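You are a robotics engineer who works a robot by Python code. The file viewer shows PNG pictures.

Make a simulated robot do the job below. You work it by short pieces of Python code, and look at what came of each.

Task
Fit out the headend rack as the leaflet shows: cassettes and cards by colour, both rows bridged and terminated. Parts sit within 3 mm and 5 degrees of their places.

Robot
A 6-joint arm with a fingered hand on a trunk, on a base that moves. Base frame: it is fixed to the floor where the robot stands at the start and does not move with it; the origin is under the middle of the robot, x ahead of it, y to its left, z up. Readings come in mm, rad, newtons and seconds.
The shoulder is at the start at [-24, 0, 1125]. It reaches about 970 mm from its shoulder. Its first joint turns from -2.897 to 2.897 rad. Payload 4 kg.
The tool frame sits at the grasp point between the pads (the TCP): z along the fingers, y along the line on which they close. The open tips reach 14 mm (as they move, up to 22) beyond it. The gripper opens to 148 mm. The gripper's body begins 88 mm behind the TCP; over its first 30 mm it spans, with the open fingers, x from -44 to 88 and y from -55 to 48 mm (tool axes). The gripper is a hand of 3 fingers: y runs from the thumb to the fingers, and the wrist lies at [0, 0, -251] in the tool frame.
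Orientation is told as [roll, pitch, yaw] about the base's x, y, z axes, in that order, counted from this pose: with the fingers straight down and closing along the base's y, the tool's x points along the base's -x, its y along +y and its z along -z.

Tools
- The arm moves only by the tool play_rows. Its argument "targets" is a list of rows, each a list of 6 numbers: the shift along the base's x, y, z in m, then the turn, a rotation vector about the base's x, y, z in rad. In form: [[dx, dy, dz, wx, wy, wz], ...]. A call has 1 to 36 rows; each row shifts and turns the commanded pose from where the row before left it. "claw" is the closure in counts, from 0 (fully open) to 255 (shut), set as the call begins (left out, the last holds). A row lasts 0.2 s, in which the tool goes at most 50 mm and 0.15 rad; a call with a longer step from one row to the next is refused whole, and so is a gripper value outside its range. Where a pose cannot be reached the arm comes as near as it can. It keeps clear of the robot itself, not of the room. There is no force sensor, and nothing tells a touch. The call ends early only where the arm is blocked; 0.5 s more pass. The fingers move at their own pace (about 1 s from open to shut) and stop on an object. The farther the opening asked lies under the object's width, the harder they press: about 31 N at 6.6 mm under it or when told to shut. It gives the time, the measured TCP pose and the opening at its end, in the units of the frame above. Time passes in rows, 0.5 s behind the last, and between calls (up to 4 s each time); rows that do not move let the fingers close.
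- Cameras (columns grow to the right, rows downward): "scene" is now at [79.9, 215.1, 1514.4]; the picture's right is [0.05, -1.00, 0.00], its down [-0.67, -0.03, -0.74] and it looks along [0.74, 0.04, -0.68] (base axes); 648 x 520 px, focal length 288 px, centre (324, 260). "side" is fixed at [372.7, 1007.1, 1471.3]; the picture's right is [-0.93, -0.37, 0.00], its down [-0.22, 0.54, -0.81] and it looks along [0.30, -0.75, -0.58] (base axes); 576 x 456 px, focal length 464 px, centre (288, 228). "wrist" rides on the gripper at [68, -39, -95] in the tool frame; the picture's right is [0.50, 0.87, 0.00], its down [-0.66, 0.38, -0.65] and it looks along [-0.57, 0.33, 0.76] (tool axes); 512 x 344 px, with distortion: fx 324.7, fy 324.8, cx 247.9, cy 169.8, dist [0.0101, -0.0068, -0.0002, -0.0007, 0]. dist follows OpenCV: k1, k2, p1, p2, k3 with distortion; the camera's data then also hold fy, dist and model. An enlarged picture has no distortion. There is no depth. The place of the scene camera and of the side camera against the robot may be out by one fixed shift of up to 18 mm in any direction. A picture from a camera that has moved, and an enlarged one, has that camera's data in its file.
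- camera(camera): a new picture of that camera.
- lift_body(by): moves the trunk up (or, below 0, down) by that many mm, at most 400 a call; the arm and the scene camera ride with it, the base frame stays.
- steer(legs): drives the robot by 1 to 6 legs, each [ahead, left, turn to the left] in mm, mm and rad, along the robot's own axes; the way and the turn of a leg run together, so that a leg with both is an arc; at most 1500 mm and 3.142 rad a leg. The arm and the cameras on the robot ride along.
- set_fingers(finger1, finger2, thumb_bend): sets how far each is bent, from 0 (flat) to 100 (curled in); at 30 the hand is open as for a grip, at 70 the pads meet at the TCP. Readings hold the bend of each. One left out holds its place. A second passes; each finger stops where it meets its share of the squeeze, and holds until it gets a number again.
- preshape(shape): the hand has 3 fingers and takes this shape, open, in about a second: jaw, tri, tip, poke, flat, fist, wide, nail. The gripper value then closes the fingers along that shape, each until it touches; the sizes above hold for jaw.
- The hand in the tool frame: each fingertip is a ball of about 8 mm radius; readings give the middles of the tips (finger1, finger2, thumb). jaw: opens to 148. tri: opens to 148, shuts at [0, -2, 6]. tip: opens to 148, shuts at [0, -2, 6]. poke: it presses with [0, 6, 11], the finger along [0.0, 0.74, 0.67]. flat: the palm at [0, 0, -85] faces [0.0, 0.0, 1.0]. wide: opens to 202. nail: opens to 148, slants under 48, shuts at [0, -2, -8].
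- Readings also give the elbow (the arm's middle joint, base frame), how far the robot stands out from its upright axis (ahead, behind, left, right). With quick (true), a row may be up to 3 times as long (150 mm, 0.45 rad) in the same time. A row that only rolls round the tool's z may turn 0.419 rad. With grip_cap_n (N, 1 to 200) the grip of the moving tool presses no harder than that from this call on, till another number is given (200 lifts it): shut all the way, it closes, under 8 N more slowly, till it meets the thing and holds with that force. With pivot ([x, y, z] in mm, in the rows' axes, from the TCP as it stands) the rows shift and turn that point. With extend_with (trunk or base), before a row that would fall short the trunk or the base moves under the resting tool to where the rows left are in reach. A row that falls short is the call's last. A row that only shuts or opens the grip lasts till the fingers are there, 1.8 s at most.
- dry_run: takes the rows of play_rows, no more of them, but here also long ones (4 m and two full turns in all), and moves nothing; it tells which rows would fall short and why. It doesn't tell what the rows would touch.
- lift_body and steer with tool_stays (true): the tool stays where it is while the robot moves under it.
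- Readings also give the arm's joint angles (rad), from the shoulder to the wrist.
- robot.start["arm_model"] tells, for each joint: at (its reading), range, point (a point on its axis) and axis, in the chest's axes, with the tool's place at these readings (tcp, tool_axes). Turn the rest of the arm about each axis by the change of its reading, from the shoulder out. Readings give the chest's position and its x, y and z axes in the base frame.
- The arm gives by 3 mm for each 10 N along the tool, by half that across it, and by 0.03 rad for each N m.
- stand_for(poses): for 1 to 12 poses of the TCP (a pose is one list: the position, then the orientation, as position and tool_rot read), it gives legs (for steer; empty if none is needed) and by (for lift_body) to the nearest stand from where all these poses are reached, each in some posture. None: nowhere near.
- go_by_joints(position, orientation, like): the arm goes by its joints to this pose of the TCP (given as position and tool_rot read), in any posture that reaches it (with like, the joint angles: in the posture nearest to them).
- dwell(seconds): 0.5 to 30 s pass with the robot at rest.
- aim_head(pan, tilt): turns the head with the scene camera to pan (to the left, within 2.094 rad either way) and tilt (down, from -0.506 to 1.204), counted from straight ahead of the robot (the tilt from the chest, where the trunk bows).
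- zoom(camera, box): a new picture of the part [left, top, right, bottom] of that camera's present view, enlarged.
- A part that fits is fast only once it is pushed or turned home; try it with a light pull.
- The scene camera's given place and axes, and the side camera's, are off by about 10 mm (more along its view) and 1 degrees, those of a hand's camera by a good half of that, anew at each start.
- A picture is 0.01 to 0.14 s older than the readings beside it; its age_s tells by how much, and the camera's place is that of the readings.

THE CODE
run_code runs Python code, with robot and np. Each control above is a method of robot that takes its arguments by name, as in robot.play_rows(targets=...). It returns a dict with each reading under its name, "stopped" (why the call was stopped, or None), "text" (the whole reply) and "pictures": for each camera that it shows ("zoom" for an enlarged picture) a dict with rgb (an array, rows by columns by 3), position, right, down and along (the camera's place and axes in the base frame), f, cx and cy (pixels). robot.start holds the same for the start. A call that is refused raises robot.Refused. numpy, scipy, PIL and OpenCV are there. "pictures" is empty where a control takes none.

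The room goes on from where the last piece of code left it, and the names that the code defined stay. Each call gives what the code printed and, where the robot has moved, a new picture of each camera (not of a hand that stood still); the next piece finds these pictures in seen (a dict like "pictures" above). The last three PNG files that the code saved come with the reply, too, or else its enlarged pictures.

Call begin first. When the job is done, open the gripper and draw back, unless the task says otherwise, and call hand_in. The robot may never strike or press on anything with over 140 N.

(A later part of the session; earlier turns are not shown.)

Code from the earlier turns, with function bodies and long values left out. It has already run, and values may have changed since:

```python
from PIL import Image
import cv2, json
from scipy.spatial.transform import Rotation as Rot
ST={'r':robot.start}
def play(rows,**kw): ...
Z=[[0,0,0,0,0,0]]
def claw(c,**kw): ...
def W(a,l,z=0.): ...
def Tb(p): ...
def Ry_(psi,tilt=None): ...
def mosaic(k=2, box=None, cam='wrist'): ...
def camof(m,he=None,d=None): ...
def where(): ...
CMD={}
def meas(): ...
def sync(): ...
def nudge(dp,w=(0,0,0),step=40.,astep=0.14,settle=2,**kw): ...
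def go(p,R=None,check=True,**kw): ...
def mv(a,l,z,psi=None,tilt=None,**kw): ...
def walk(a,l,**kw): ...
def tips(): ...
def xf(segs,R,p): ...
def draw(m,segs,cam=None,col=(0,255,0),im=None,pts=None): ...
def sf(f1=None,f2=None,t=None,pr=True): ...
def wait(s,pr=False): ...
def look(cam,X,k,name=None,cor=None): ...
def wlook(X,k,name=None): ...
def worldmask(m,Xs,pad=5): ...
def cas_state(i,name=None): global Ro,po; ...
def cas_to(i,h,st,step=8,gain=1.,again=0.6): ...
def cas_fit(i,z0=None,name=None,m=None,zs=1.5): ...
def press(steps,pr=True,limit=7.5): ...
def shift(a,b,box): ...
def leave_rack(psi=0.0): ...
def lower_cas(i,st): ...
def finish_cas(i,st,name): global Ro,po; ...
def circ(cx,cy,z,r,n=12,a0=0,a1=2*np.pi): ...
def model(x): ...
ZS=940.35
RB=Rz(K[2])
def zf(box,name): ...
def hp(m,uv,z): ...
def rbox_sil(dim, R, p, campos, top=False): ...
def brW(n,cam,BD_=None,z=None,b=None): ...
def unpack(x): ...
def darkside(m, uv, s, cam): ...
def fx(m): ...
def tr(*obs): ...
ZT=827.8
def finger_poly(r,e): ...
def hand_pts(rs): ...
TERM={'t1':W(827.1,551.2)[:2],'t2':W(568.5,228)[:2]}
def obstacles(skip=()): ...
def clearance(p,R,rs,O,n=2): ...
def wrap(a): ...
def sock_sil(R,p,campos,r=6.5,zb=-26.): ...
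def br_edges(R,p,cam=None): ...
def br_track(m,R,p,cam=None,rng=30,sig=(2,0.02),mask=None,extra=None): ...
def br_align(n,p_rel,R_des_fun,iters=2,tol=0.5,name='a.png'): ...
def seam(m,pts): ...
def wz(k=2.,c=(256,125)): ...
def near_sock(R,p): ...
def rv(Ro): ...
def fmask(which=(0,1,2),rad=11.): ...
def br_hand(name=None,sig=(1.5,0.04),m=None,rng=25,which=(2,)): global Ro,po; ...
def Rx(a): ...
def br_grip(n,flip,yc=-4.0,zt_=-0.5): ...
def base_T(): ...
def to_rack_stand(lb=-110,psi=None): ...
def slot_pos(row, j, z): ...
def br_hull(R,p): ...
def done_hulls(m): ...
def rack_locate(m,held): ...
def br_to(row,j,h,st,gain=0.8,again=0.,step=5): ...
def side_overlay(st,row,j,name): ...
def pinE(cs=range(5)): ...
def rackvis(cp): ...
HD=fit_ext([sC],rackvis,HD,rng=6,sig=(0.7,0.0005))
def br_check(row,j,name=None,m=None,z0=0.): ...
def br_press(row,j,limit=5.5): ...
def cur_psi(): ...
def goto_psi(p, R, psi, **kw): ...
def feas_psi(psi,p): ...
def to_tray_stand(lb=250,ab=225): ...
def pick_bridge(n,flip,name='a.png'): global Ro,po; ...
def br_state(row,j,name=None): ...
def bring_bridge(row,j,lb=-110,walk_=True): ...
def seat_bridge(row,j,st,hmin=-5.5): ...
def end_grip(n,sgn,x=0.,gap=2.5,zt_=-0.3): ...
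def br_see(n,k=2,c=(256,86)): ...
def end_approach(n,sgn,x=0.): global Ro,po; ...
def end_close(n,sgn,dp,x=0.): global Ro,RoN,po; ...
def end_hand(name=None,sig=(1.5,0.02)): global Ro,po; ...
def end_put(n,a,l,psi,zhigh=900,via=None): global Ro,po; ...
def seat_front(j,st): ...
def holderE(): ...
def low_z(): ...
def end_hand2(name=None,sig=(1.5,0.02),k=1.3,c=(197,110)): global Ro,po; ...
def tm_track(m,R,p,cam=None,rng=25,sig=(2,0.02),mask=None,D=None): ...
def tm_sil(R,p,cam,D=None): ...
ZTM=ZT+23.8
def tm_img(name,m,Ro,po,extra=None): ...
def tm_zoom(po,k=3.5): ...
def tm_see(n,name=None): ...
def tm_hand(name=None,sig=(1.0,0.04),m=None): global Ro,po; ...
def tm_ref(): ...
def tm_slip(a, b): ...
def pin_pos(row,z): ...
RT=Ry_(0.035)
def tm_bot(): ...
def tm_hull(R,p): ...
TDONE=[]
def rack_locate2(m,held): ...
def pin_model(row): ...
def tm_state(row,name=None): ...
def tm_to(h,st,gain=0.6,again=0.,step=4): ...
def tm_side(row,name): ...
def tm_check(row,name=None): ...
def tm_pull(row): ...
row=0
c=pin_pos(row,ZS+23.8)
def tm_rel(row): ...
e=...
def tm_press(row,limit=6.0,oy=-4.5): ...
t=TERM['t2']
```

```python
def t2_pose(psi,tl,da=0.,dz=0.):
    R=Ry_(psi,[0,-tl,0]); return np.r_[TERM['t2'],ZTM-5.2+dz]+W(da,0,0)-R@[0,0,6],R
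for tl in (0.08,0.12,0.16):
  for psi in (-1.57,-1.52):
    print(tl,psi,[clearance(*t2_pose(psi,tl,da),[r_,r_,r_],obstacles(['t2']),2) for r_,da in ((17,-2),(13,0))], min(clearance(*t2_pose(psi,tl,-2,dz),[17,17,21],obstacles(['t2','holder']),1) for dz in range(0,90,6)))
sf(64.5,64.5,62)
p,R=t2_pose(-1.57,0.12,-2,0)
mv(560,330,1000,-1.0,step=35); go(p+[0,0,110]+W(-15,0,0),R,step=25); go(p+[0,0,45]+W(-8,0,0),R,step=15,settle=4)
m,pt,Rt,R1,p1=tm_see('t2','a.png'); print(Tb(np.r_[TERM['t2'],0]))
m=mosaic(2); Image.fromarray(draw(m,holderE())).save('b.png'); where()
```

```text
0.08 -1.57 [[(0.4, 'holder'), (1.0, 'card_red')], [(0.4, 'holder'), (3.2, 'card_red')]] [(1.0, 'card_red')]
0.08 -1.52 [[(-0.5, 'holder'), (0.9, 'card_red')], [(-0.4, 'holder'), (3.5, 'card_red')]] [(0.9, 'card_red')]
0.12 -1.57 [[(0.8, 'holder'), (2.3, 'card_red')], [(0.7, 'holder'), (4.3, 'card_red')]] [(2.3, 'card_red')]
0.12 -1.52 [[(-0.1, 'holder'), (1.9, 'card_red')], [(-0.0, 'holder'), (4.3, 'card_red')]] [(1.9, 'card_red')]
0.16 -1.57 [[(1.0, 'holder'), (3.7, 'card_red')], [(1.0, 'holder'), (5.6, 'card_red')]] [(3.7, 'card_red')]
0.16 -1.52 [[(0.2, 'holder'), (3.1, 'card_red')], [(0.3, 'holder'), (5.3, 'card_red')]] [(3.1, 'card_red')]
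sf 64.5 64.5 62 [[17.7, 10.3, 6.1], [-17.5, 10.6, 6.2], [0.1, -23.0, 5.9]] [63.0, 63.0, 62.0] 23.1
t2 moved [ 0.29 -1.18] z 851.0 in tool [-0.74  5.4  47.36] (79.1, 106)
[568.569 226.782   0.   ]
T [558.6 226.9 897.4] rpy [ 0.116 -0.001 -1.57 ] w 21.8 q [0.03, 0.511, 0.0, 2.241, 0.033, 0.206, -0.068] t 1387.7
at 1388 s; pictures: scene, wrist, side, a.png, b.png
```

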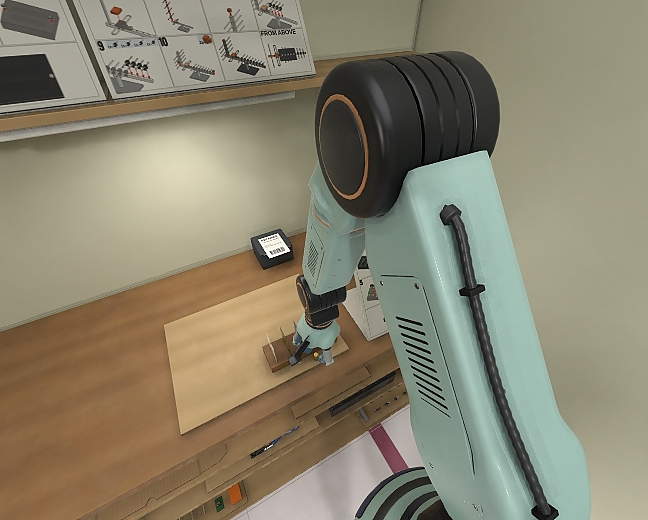

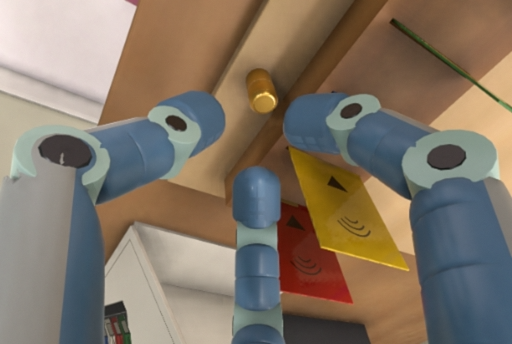

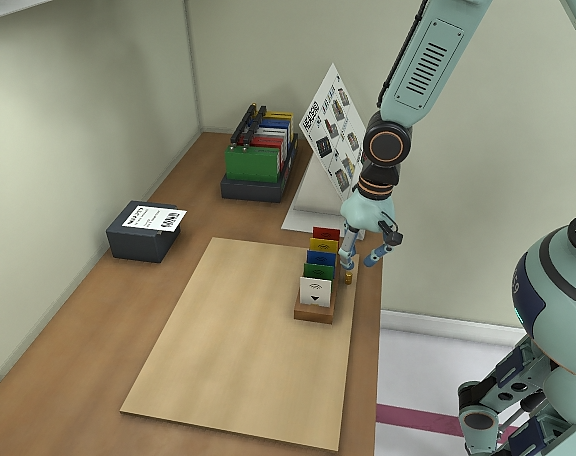

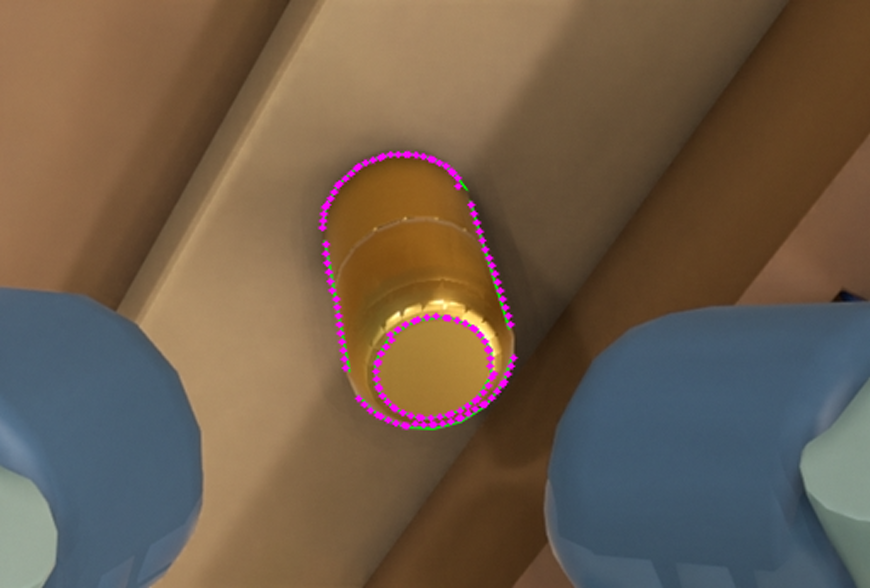

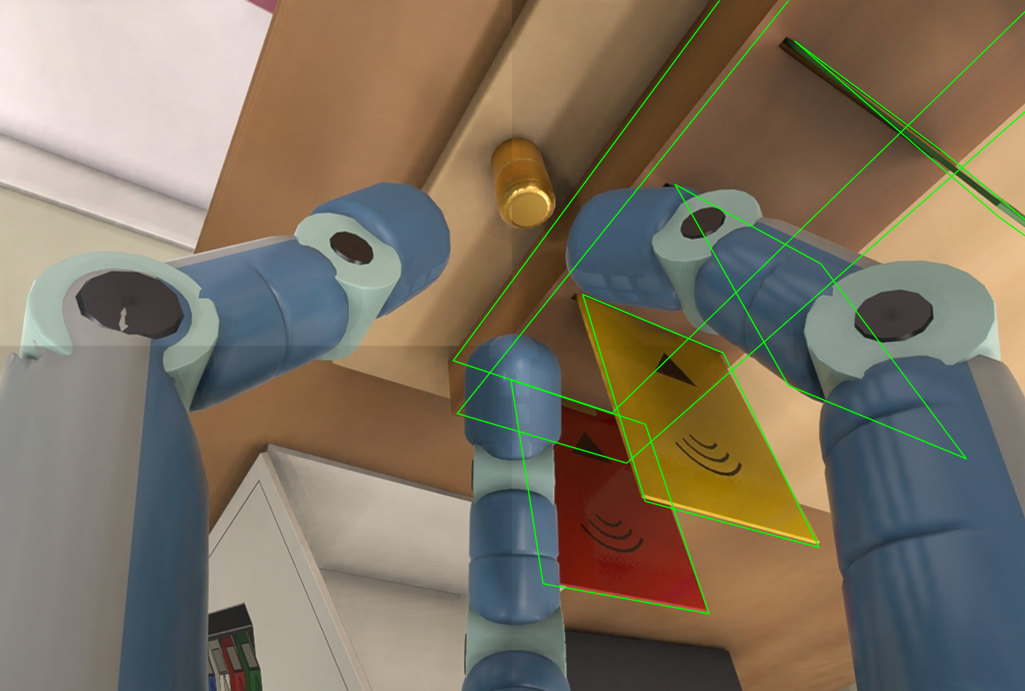

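```python
nudge(W(-10,0,70),step=20,settle=1); walk(75,240)
TL=0.12; p,R=t2_pose(-1.57,TL,-3,0)
go(p+[0,0,110]+W(-12,0,0),R,step=25); go(p+[0,0,45]+W(-7,0,0),R,step=15,settle=4)
sf(65.5,65.5,62); wait(0.5)
m,pt,Rt,R1,p1=tm_see('t2')
for dz in (22,12):
    p,R=t2_pose(-1.57,TL,-3,dz); d_=p-pt; nudge(d_*[0.8,0.8,1],step=6,settle=3); m,pt,Rt,R1,p1=tm_see('t2','a.png')
p,R=t2_pose(-1.57,TL,-3,0); print('to go',Tb(p-pt).round(2),tips()); where()
s=look('side',np.r_[TERM['t2'],865],6,'b.png',cor=HD)
```

```text
base [ 78.817 237.962] 0.183 t 1390.8
sf 65.5 65.5 62 [[15.2, 9.6, 6.8], [-15.4, 9.0, 6.6], [0.1, -23.0, 5.9]] [65.0, 65.0, 62.0] 20.1
t2 moved [0.53 0.3 ] z 851.1 in tool [ 0.32  3.94 46.69] (81.2, 107)
t2 moved [ 0.23 -0.51] z 851.0 in tool [-2.26  2.76 24.04] (78.9, 120)
t2 moved [-0.24 -0.53] z 850.9 in tool [ 0.73  3.23 13.12] (82.8, 128)
to go [  1.06   0.75 -11.21] r1 18.0 r2 17.8 rt 23.0 z [6.8 6.6 5.9] w 20.1
T [564.  224.4 863.9] rpy [ 0.12   0.    -1.569] w 20.1 q [0.024, 0.7, 0.0, 1.953, 0.019, 0.3, -0.049] t 1400.4
at 1400 s; pictures: scene, wrist, side, a.png, b.png
```

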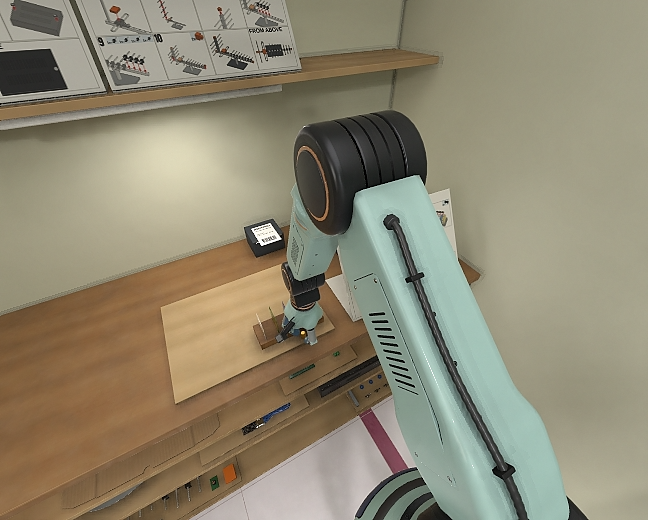

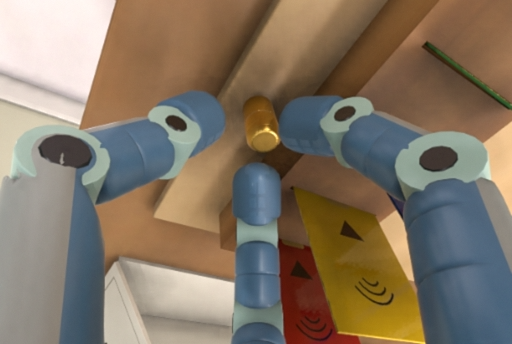

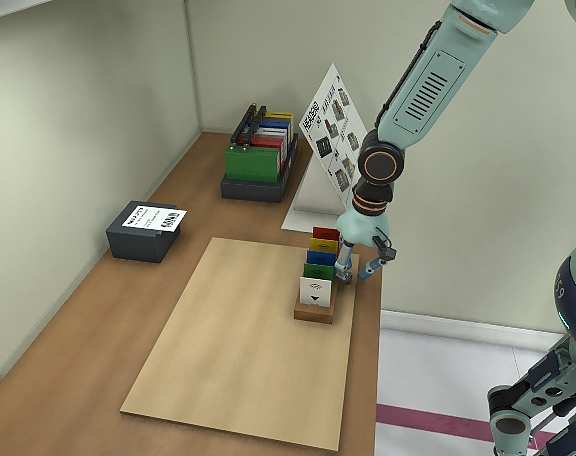

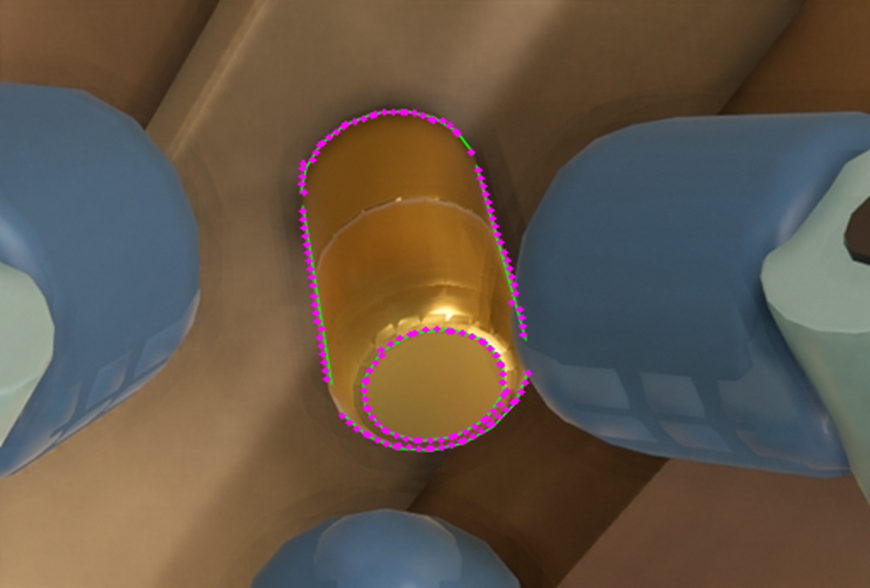

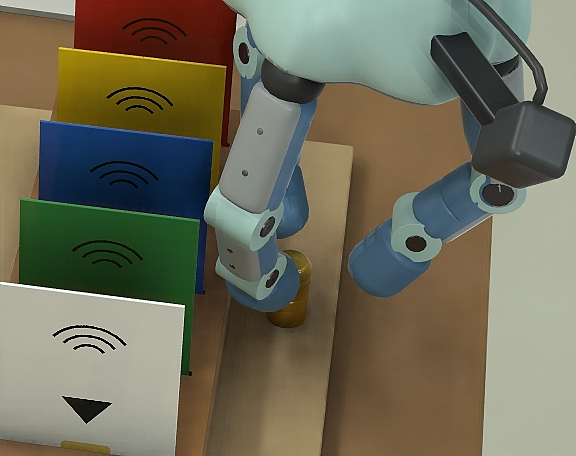

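```python
nudge((p-pt)*[0.6,0.6,0.55],step=3,settle=3); m,pt,Rt,R1,p1=tm_see('t2'); print(tips())
p,R=t2_pose(-1.57,TL,-2.2,0); nudge((p-pt)*[0.6,0.6,1],step=3,settle=3); m,pt,Rt,R1,p1=tm_see('t2'); print(tips())
sf(66.5,66.5,64)
for k in range(3):
    p,R=t2_pose(-1.57,TL,-0.8,0); e=p-pt; print('to go',Tb(e).round(2))
    if np.abs(e[:2]).max()<0.7 and abs(e[2])<1: break
    nudge(e*0.7,step=3,settle=3); m,pt,Rt,R1,p1=tm_see('t2','a.png'); print(tips())
s=look('side',np.r_[TERM['t2'],865],6,'b.png',cor=HD)
```

```text
t2 moved [-0.78  1.3 ] z 850.7 in tool [0.75 2.48 5.87] (88.3, 138)
r1 18.0 r2 17.8 rt 23.0 z [6.8 6.6 5.9] w 20.1
t2 moved [ 0.93 -0.19] z 851.2 in tool [0.39 3.41 2.98] (77.4, 124)
r1 18.0 r2 17.8 rt 23.0 z [6.8 6.6 5.9] w 20.1
sf 66.5 66.5 64 [[14.1, 8.1, 5.6], [-14.7, 7.5, 6.4], [-0.1, -19.3, 5.6]] [66.0, 66.0, 64.0] 14.8
to go [ 2.22  0.4  -1.35]
t2 moved [ 0.01 -0.69] z 851.3 in tool [-0.41  2.33  2.07] (67.6, 110)
r1 16.3 r2 16.5 rt 19.3 z [5.6 6.4 5.6] w 14.7
to go [ 1.04 -0.4  -0.68]
t2 moved [-0.03 -0.66] z 851.4 in tool [-0.    1.51  2.09] (71.4, 113)
r1 16.3 r2 16.5 rt 19.3 z [5.6 6.4 5.6] w 14.7
to go [ 0.23  0.   -0.91]
at 1407 s; pictures: scene, wrist, side, a.png, b.png
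```

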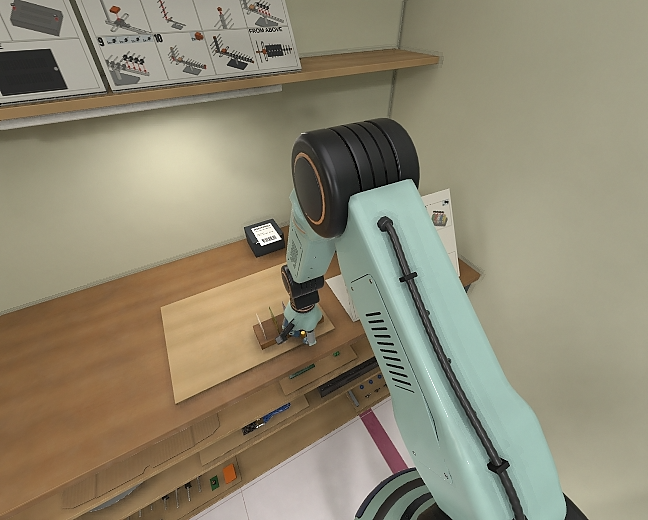

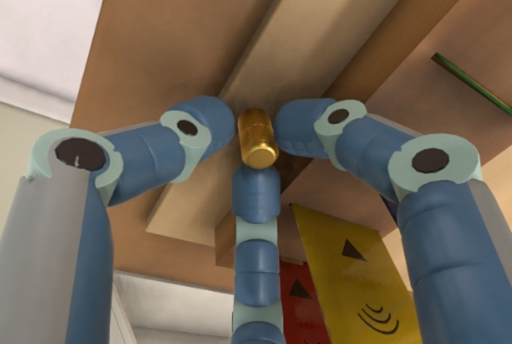

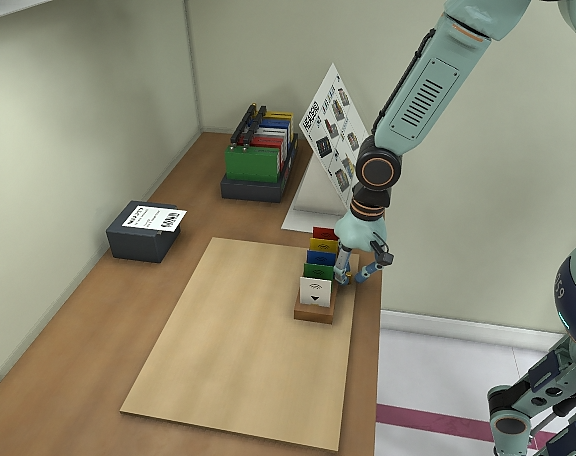

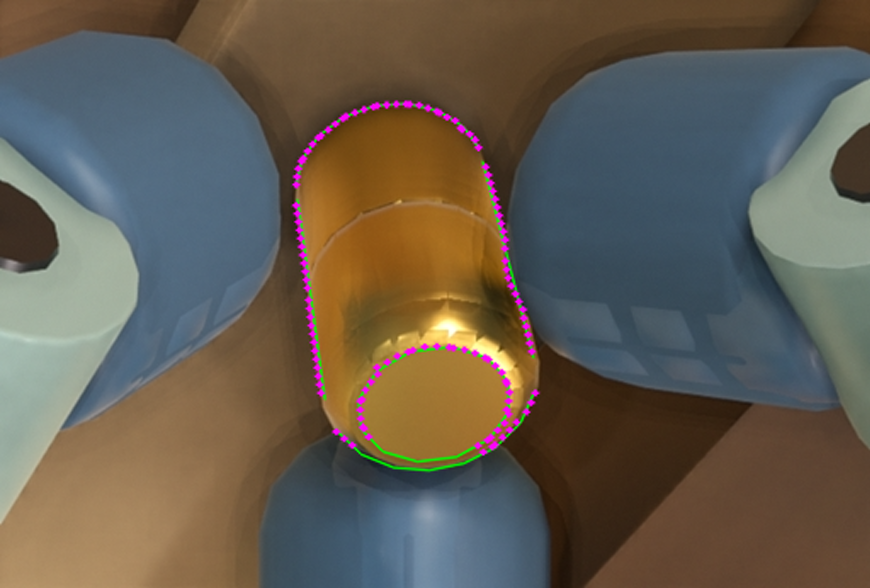

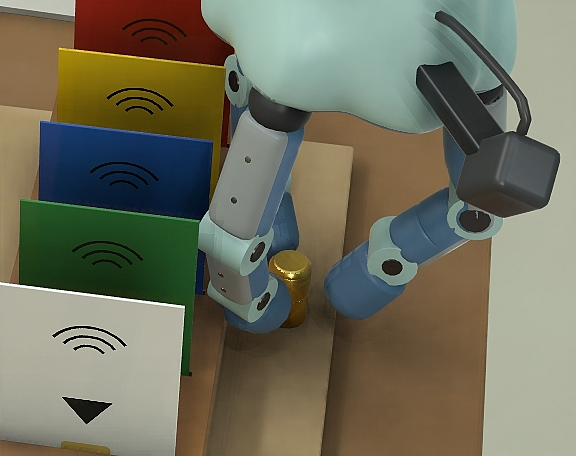

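```python
nudge([0,0,-1.6],step=2,settle=3); m,pt,Rt,R1,p1=tm_see('t2'); print(tips())
Ro,po=R1,p1
sf(67,67,66.5); tm_hand(sig=(1,0.01))
sf(70,70,70); wait(0.6); tm_hand('b.png',sig=(1,0.03))
nudge(W(-1.5,0,5),step=2,settle=3); tm_hand('c.png')
pt,Rt=meas(); print('bottom over tray',(pt+Rt@tm_bot())[2]-ZT)
s=look('side',np.r_[TERM['t2'],865],6,'a.png',cor=HD)
```

```text
t2 moved [0.74 0.89] z 851.4 in tool [-0.09  1.69  0.22] (64.5, 104)
r1 16.3 r2 16.5 rt 19.3 z [5.6 6.4 5.6] w 14.6
sf 67 67 66.5 [[12.1, 6.7, 6.4], [-12.0, 6.7, 6.0], [0.4, -14.5, 5.3]] [67.0, 67.0, 66.0] 10.2
in hand [ 0.69 -0.05 -1.69] axis [ -15. -104.] bottom [ 0.33 -2.51 21.98] (54.9, 98) r1 13.8 r2 13.7 rt 14.5 z [6.4 6.  5.3] w 10.2
sf 70 70 70 [[11.6, 7.7, 6.3], [-12.3, 5.9, 7.5], [0.0, -13.8, 6.8]] [66.0, 66.0, 68.0] 8.8
in hand [ 0.6  -0.05 -1.08] axis [ -16. -111.] bottom [ 0.22 -2.7  22.57] (49.3, 93) r1 13.9 r2 13.6 rt 13.8 z [6.3 7.5 6.8] w 8.8
in hand [ 0.57 -0.54 -0.95] axis [-10. -87.] bottom [ 0.35 -2.62 22.76] (54.6, 92) r1 13.2 r2 13.6 rt 13.8 z [8.4 7.5 6.8] w 8.7
bottom over tray 4.068060113533193
at 1412 s; pictures: scene, wrist, side, b.png, c.png, a.png
```

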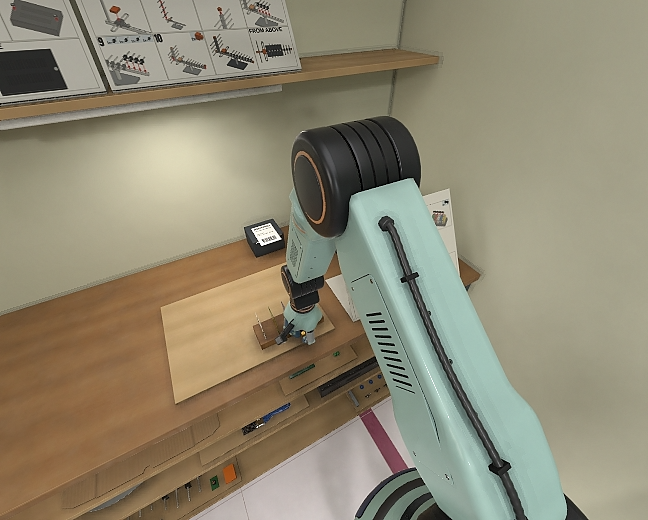

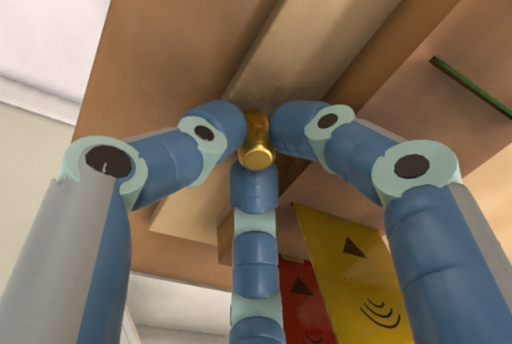

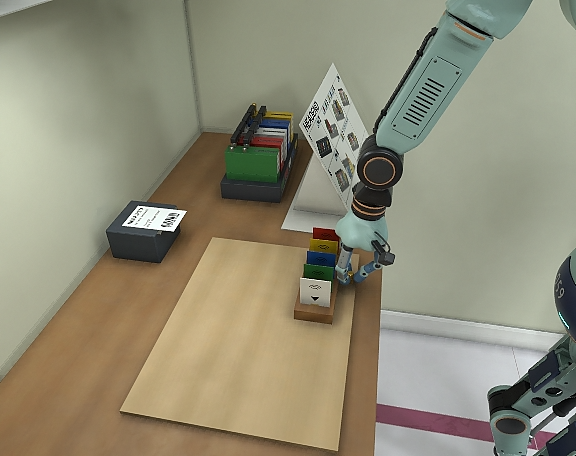

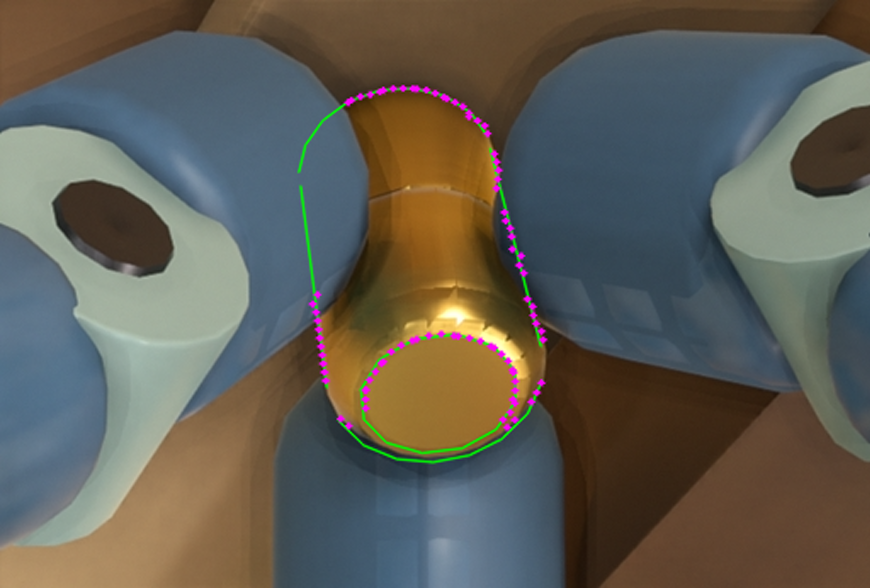

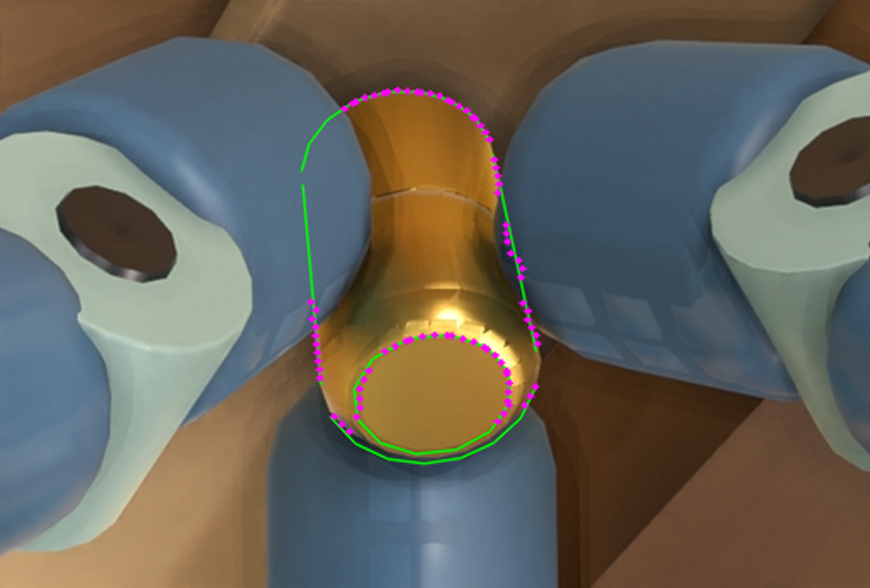

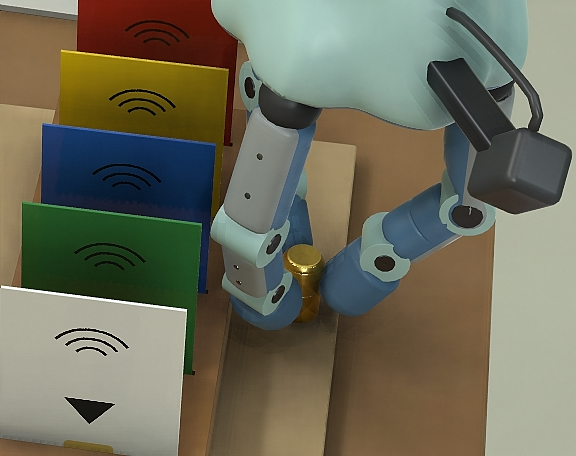

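```python
REF=tm_ref(); wait(2); print(tm_slip(REF,tm_ref()))
nudge(W(-4,0,12),step=4,settle=1); print(tm_slip(REF,tm_ref()))
nudge(W(-5,0,30),step=8,settle=1); nudge(W(-3,0,80),step=15,settle=2)
b=tm_ref(); print(tm_slip(REF,b)); tm_hand('a.png',m=b)
del TERM['t2']
mv(700,300,1000,step=25); go(CMD['p'],Ry_(0.035)@Rx(0)@ (Ry_(-1.57).T@Ry_(-1.57,[0,-TL,0])),settle=3)
b=tm_ref(); print(tm_slip(REF,b)); tm_hand('b.png',m=b); where()
```

```text
[(np.float64(0.0), np.float64(0.0), 1.0), (np.float64(0.0), np.float64(0.0), 1.0)]
[(np.float64(0.0), np.float64(0.0), 0.99), (np.float64(0.0), np.float64(0.0), 0.93)]
[(np.float64(0.0), np.float64(0.0), 0.92), (np.float64(0.0), np.float64(0.11), 0.54)]
in hand [-0.42  0.26  0.76] axis [  -4. -105.] bottom [-0.52 -2.23 24.43] (50.7, 92) r1 13.2 r2 13.6 rt 13.8 z [8.4 7.5 6.8] w 8.7
[(np.float64(-1.08), np.float64(0.54), 0.21), (np.float64(0.11), np.float64(0.22), 0.6)]
in hand [ 0.04 -0.01  0.01] axis [ -7. -87.] bottom [-0.12 -2.07 23.72] (56.1, 92) r1 13.2 r2 13.6 rt 13.8 z [8.4 7.5 6.8] w 8.7
T [699.8 298.9 998.2] rpy [ 0.121 -0.001  0.037] w 8.7 q [-0.054, 0.798, 0.0, 1.215, 0.134, 1.059, -1.625] t 1424.8
at 1425 s; pictures: scene, wrist, side, a.png, b.png
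```

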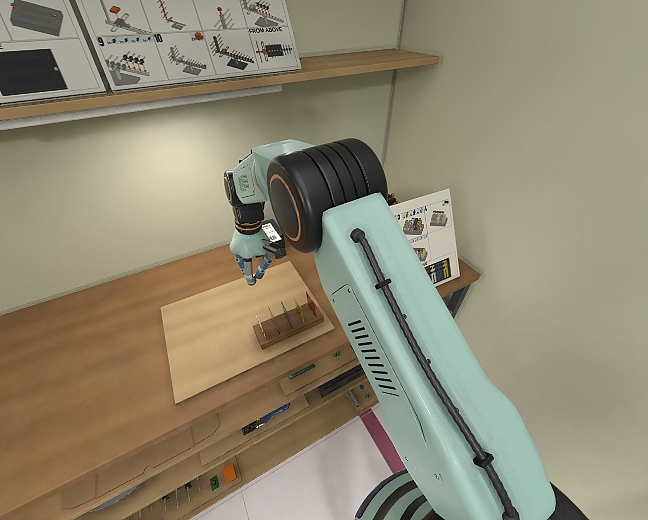

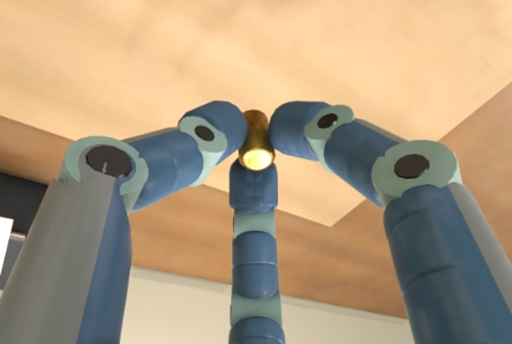

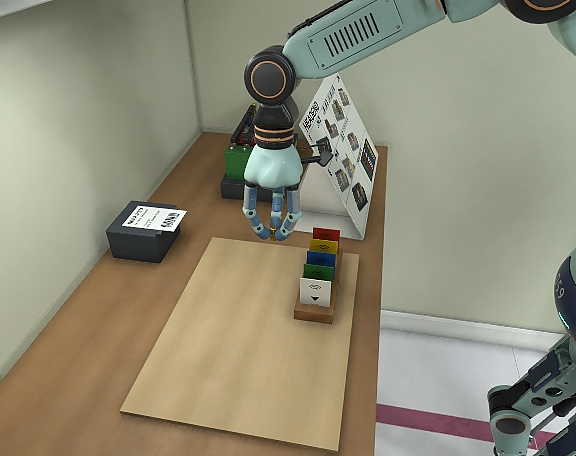

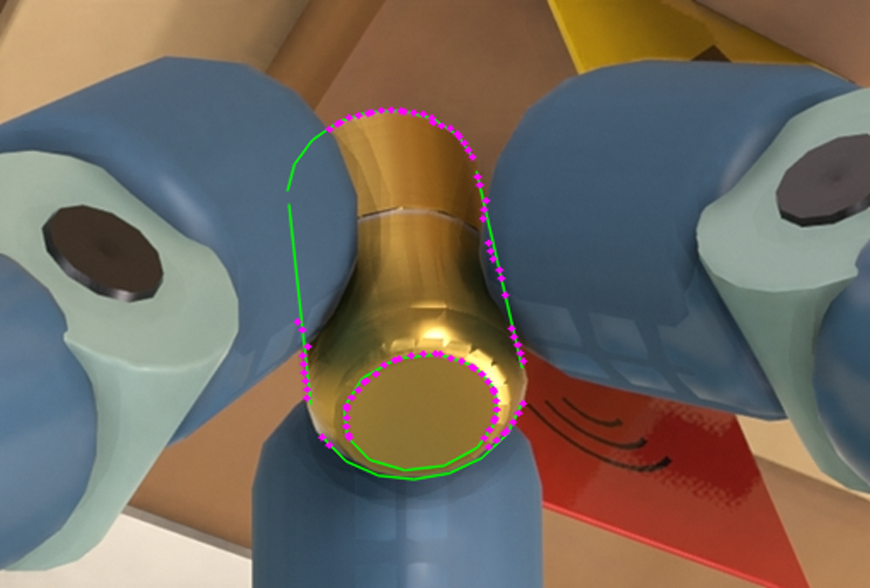

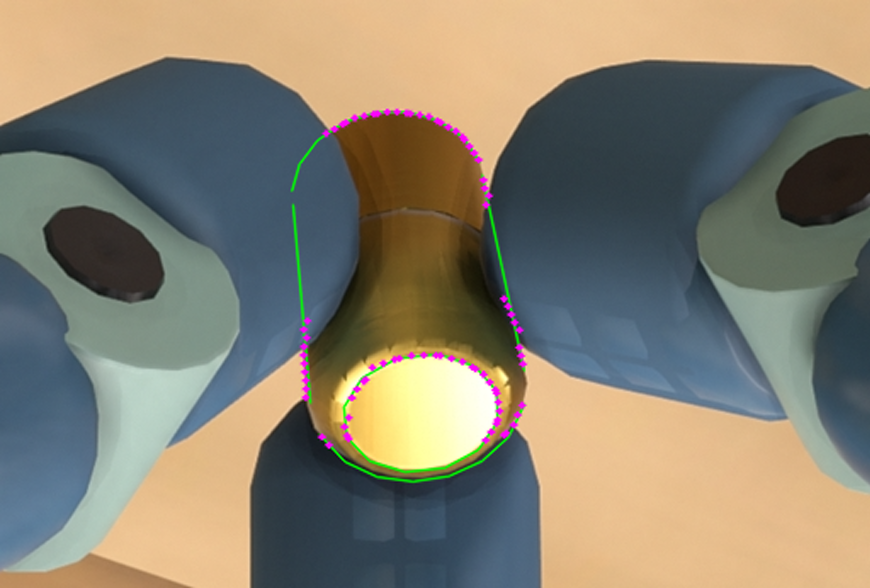

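```python
po=np.array([-0.1,0.05,0.2]); Ro=Rot.from_rotvec([0.095,-0.006,0]).as_matrix()@np.diag([1.,-1,-1]); print((-Ro[:,2]*1000).round(0))
ax=RT@Ro[:,2]; w=np.cross(ax,[0,0,1]); RT2=Rot.from_rotvec(w/np.linalg.norm(w)*np.arcsin(np.linalg.norm(w))).as_matrix()@RT; print(RT2@Ro[:,2])
go(CMD['p'],RT2,settle=1); REF=tm_ref()
dl=-150-base_T()[1]; mv(690,230-dl,1030,step=30); walk(238,-150); where()
mv(850,110,1020,step=30,settle=3); print(tm_slip(REF,tm_ref()))
go(pin_pos(1,1020),RT2,step=30); go(pin_pos(1,ZS+10+24)-RT2@tm_bot(),RT2,step=10,settle=4)
m=tm_hand(); po=np.array([-0.1,0.05,0.2]); Ro=Rot.from_rotvec([0.095,-0.006,0]).as_matrix()@np.diag([1.,-1,-1]); REF=tm_ref()
st=tm_state(1,'a.png'); tm_side(1,'b.png')
```

```text
[ -6. -95. 995.]
[0. 0. 1.]
base [ 236.622 -146.323] 0.181 t 1433.0
T [ 850.8  230.4 1028.9] rpy [0.095 0.003 0.036] w 8.7 q [-0.529, 1.215, 0.0, 0.309, 0.051, 1.52, -1.086] t 1433.8
[(np.float64(0.11), np.float64(0.11), 0.57), (np.float64(0.97), np.float64(0.54), 0.45)]
in hand [-0.68 -0.    0.75] axis [-10. -12.] bottom [-0.9  -0.28 24.54] (42.4, 74) r1 11.6 r2 14.9 rt 11.6 z [8.  8.1 8.1] w 6.1
bottom [ 1.64  1.42 23.37] axis [-1.  2.] give [ 1.6  1.5 -0.6] (204.7, 225) slip [0.0, 0.0, 0.99] r1 11.6 r2 14.9 rt 11.6 z [8.  8.1 8.1] w 6.1
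at 1442 s; pictures: scene, wrist, side, a.png, b.png
```

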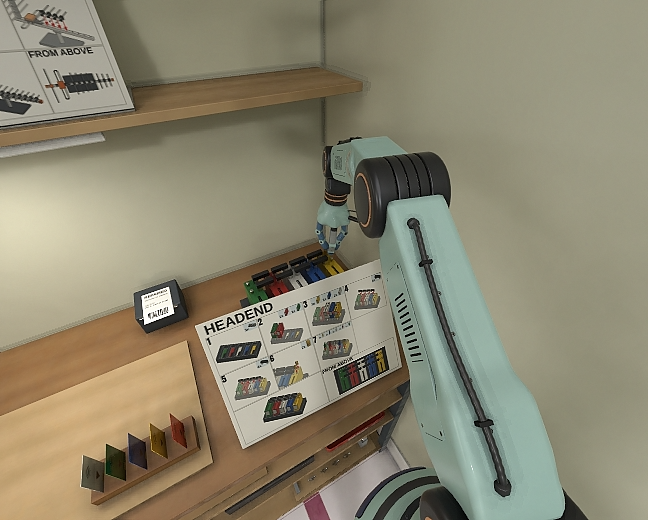

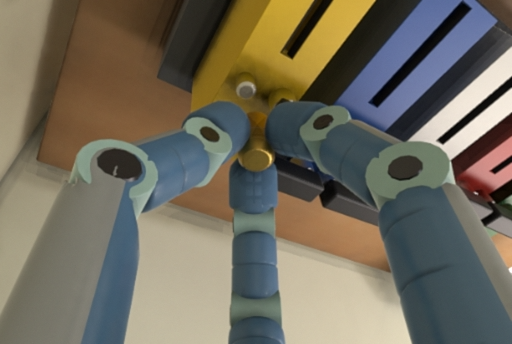

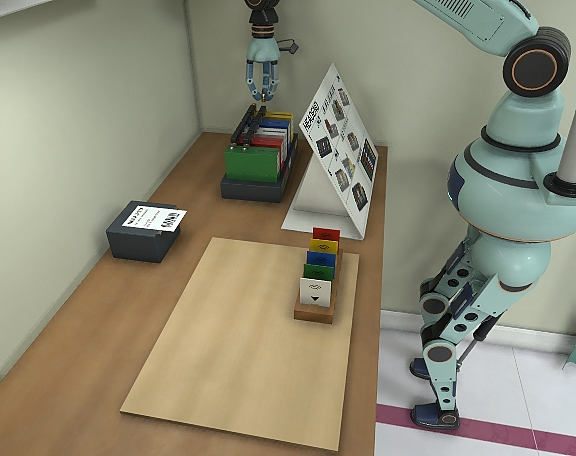

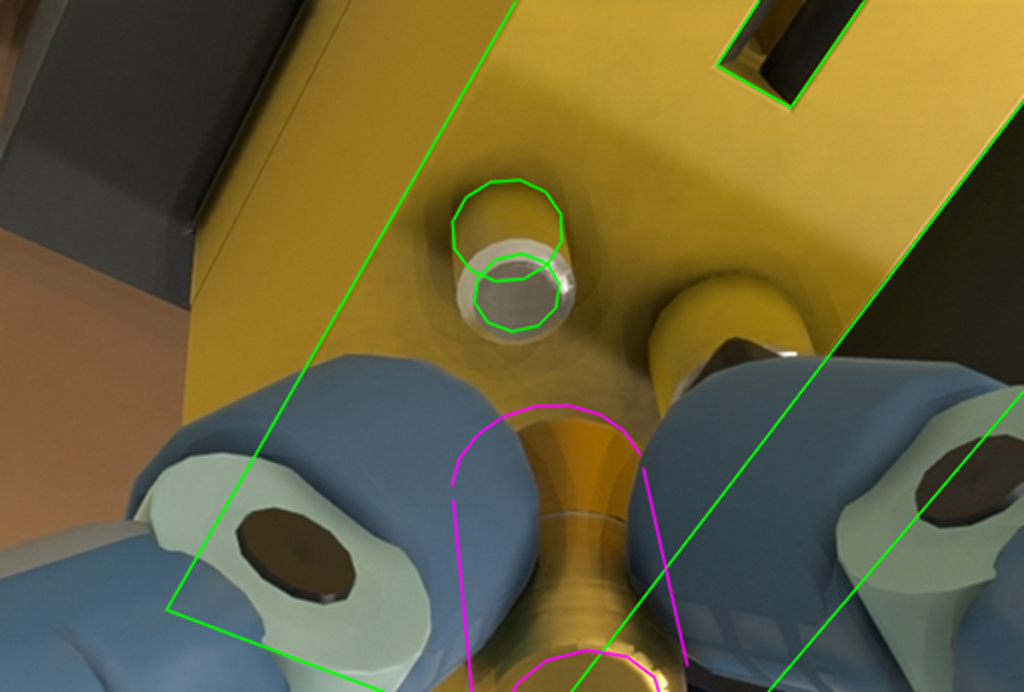

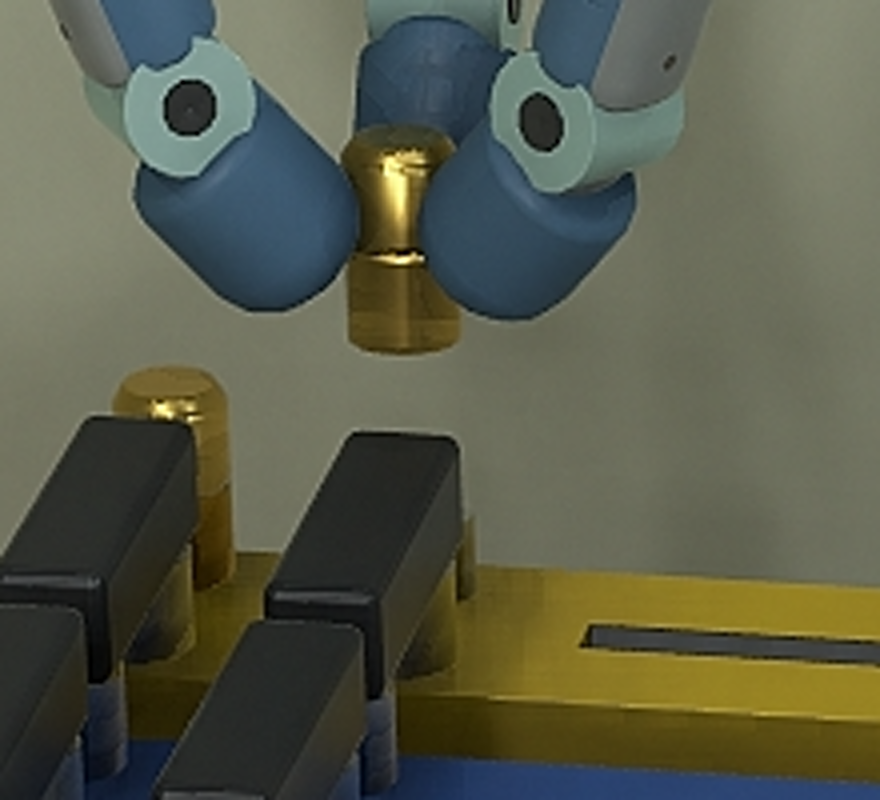

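```python
Ro=Rot.from_rotvec([0.012,-0.01,0]).as_matrix()@np.diag([1.,-1,-1]); po=np.array([-0.7,0,0.8])
for k in range(3): m=tm_hand('a.png',sig=(0.7,0.03))
REF=tm_ref(); wait(4); b=tm_ref(); print(tm_slip(REF,b),tips())
Image.fromarray(cv2.resize(b['rgb'],None,fx=1.7,fy=1.7,interpolation=cv2.INTER_CUBIC)).save('b.png')
```

```text
in hand [-0.62 -0.05  0.62] axis [-10. -11.] bottom [-0.86 -0.32 24.42] (42.5, 73) r1 11.6 r2 14.9 rt 11.6 z [8.  8.1 8.1] w 6.1
in hand [-0.57 -0.08  0.58] axis [-11. -10.] bottom [-0.83 -0.33 24.37] (41.5, 73) r1 11.6 r2 14.9 rt 11.6 z [8.  8.1 8.1] w 6.1
in hand [-0.55 -0.09  0.54] axis [-11. -10.] bottom [-0.81 -0.34 24.33] (40.7, 73) r1 11.6 r2 14.9 rt 11.6 z [8.  8.1 8.1] w 6.1
[(np.float64(0.0), np.float64(0.0), 1.0), (np.float64(0.0), np.float64(0.0), 0.99)] r1 11.6 r2 14.9 rt 11.6 z [8.  8.1 8.1] w 6.1
at 1446 s; pictures: scene, wrist, side, a.png, b.png
```

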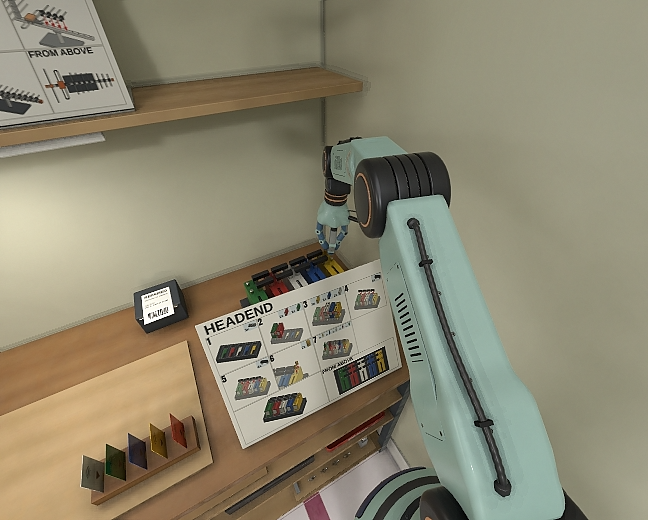

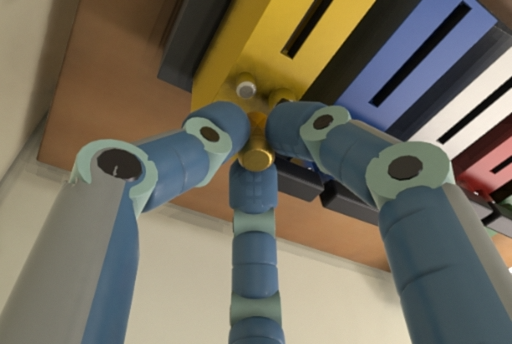

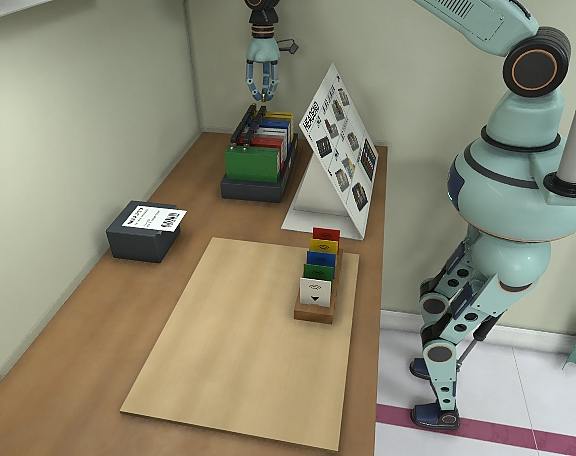

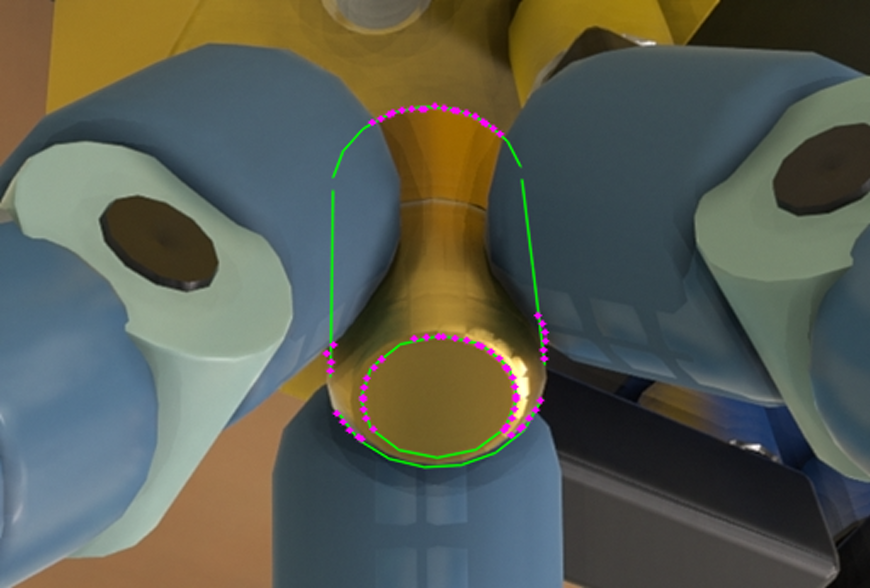

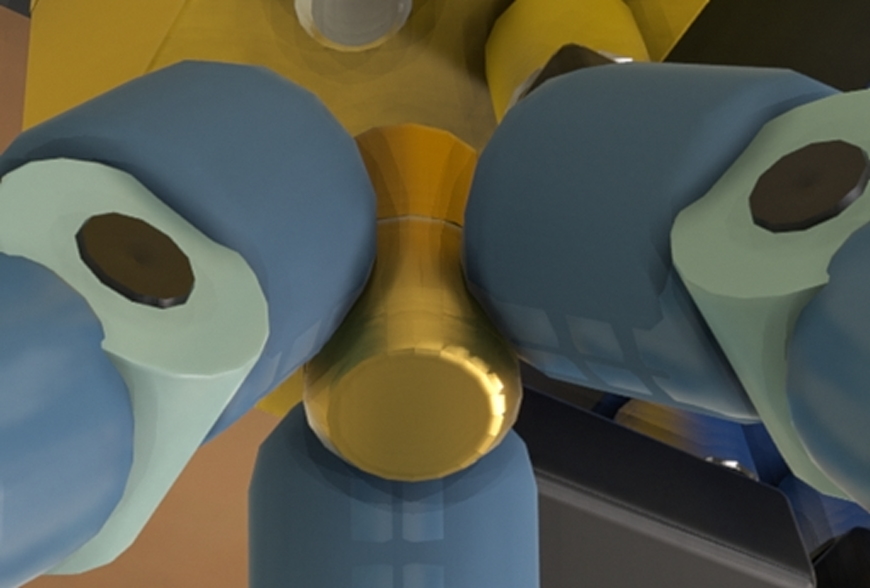

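```python
Ro=Rot.from_rotvec([0.02,-0.01,0]).as_matrix()@np.diag([1.,-1,-1]); po=np.array([-0.85,0.3,1.1])
def tm_side2(row,st,name):
    s=look('side',pin_pos(row,965),6,cor=HD); cs=camof(s,HD)
    R1,p1=st['Rt']@Ro,st['pt']+st['Rt']@po; c=pin_pos(0,ZS+23.8)
    s4=dict(s); s4['rgb']=cv2.resize(s['rgb'],None,fx=4,fy=4,interpolation=cv2.INTER_CUBIC); s4['f']=s['f']*4; s4['cx']=s['cx']*4+1.5; s4['cy']=s['cy']*4+1.5
    im=draw(s4,xf(tm_sil(R1,p1,cs),R1,p1),cs,col=(255,0,255),im=draw(s4,xf(tm_sil(np.eye(3),c,cs),np.eye(3),c)+pin_model(row),cs))
    Image.fromarray(im[520:1320,720:1600]).save(name)
st=tm_state(1); tm_to(17,st,gain=0.8,again=0.85); st=tm_state(1); tm_side2(1,st,'b.png')
tm_to(9,st,gain=0.7); st=tm_state(1,'a.png'); tm_side2(1,st,'c.png')
```

```text
bottom [ 2.5   3.52 22.53] axis [ -5. -73.] give [ 1.6  1.5 -0.7] (206.2, 226) slip [0.0, 0.0, 0.99] r1 11.6 r2 14.9 rt 11.6 z [8.  8.1 8.1] w 6.1
bottom [ 0.44  0.   16.49] axis [  5. -15.] give [ 1.7  0.7 -1.2] (190.9, 208) slip [0.0, 0.0, 0.96] r1 11.6 r2 14.9 rt 11.6 z [8.  8.1 8.1] w 6.1
bottom [-0.19  0.28  9.55] axis [  3. -15.] give [ 1.4  1.  -0.7] (177.8, 195) slip [0.0, 0.0, 0.96] r1 11.6 r2 14.9 rt 11.6 z [8.  8.1 8.1] w 6.1
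at 1449 s; pictures: scene, wrist, side, b.png, a.png, c.png
```

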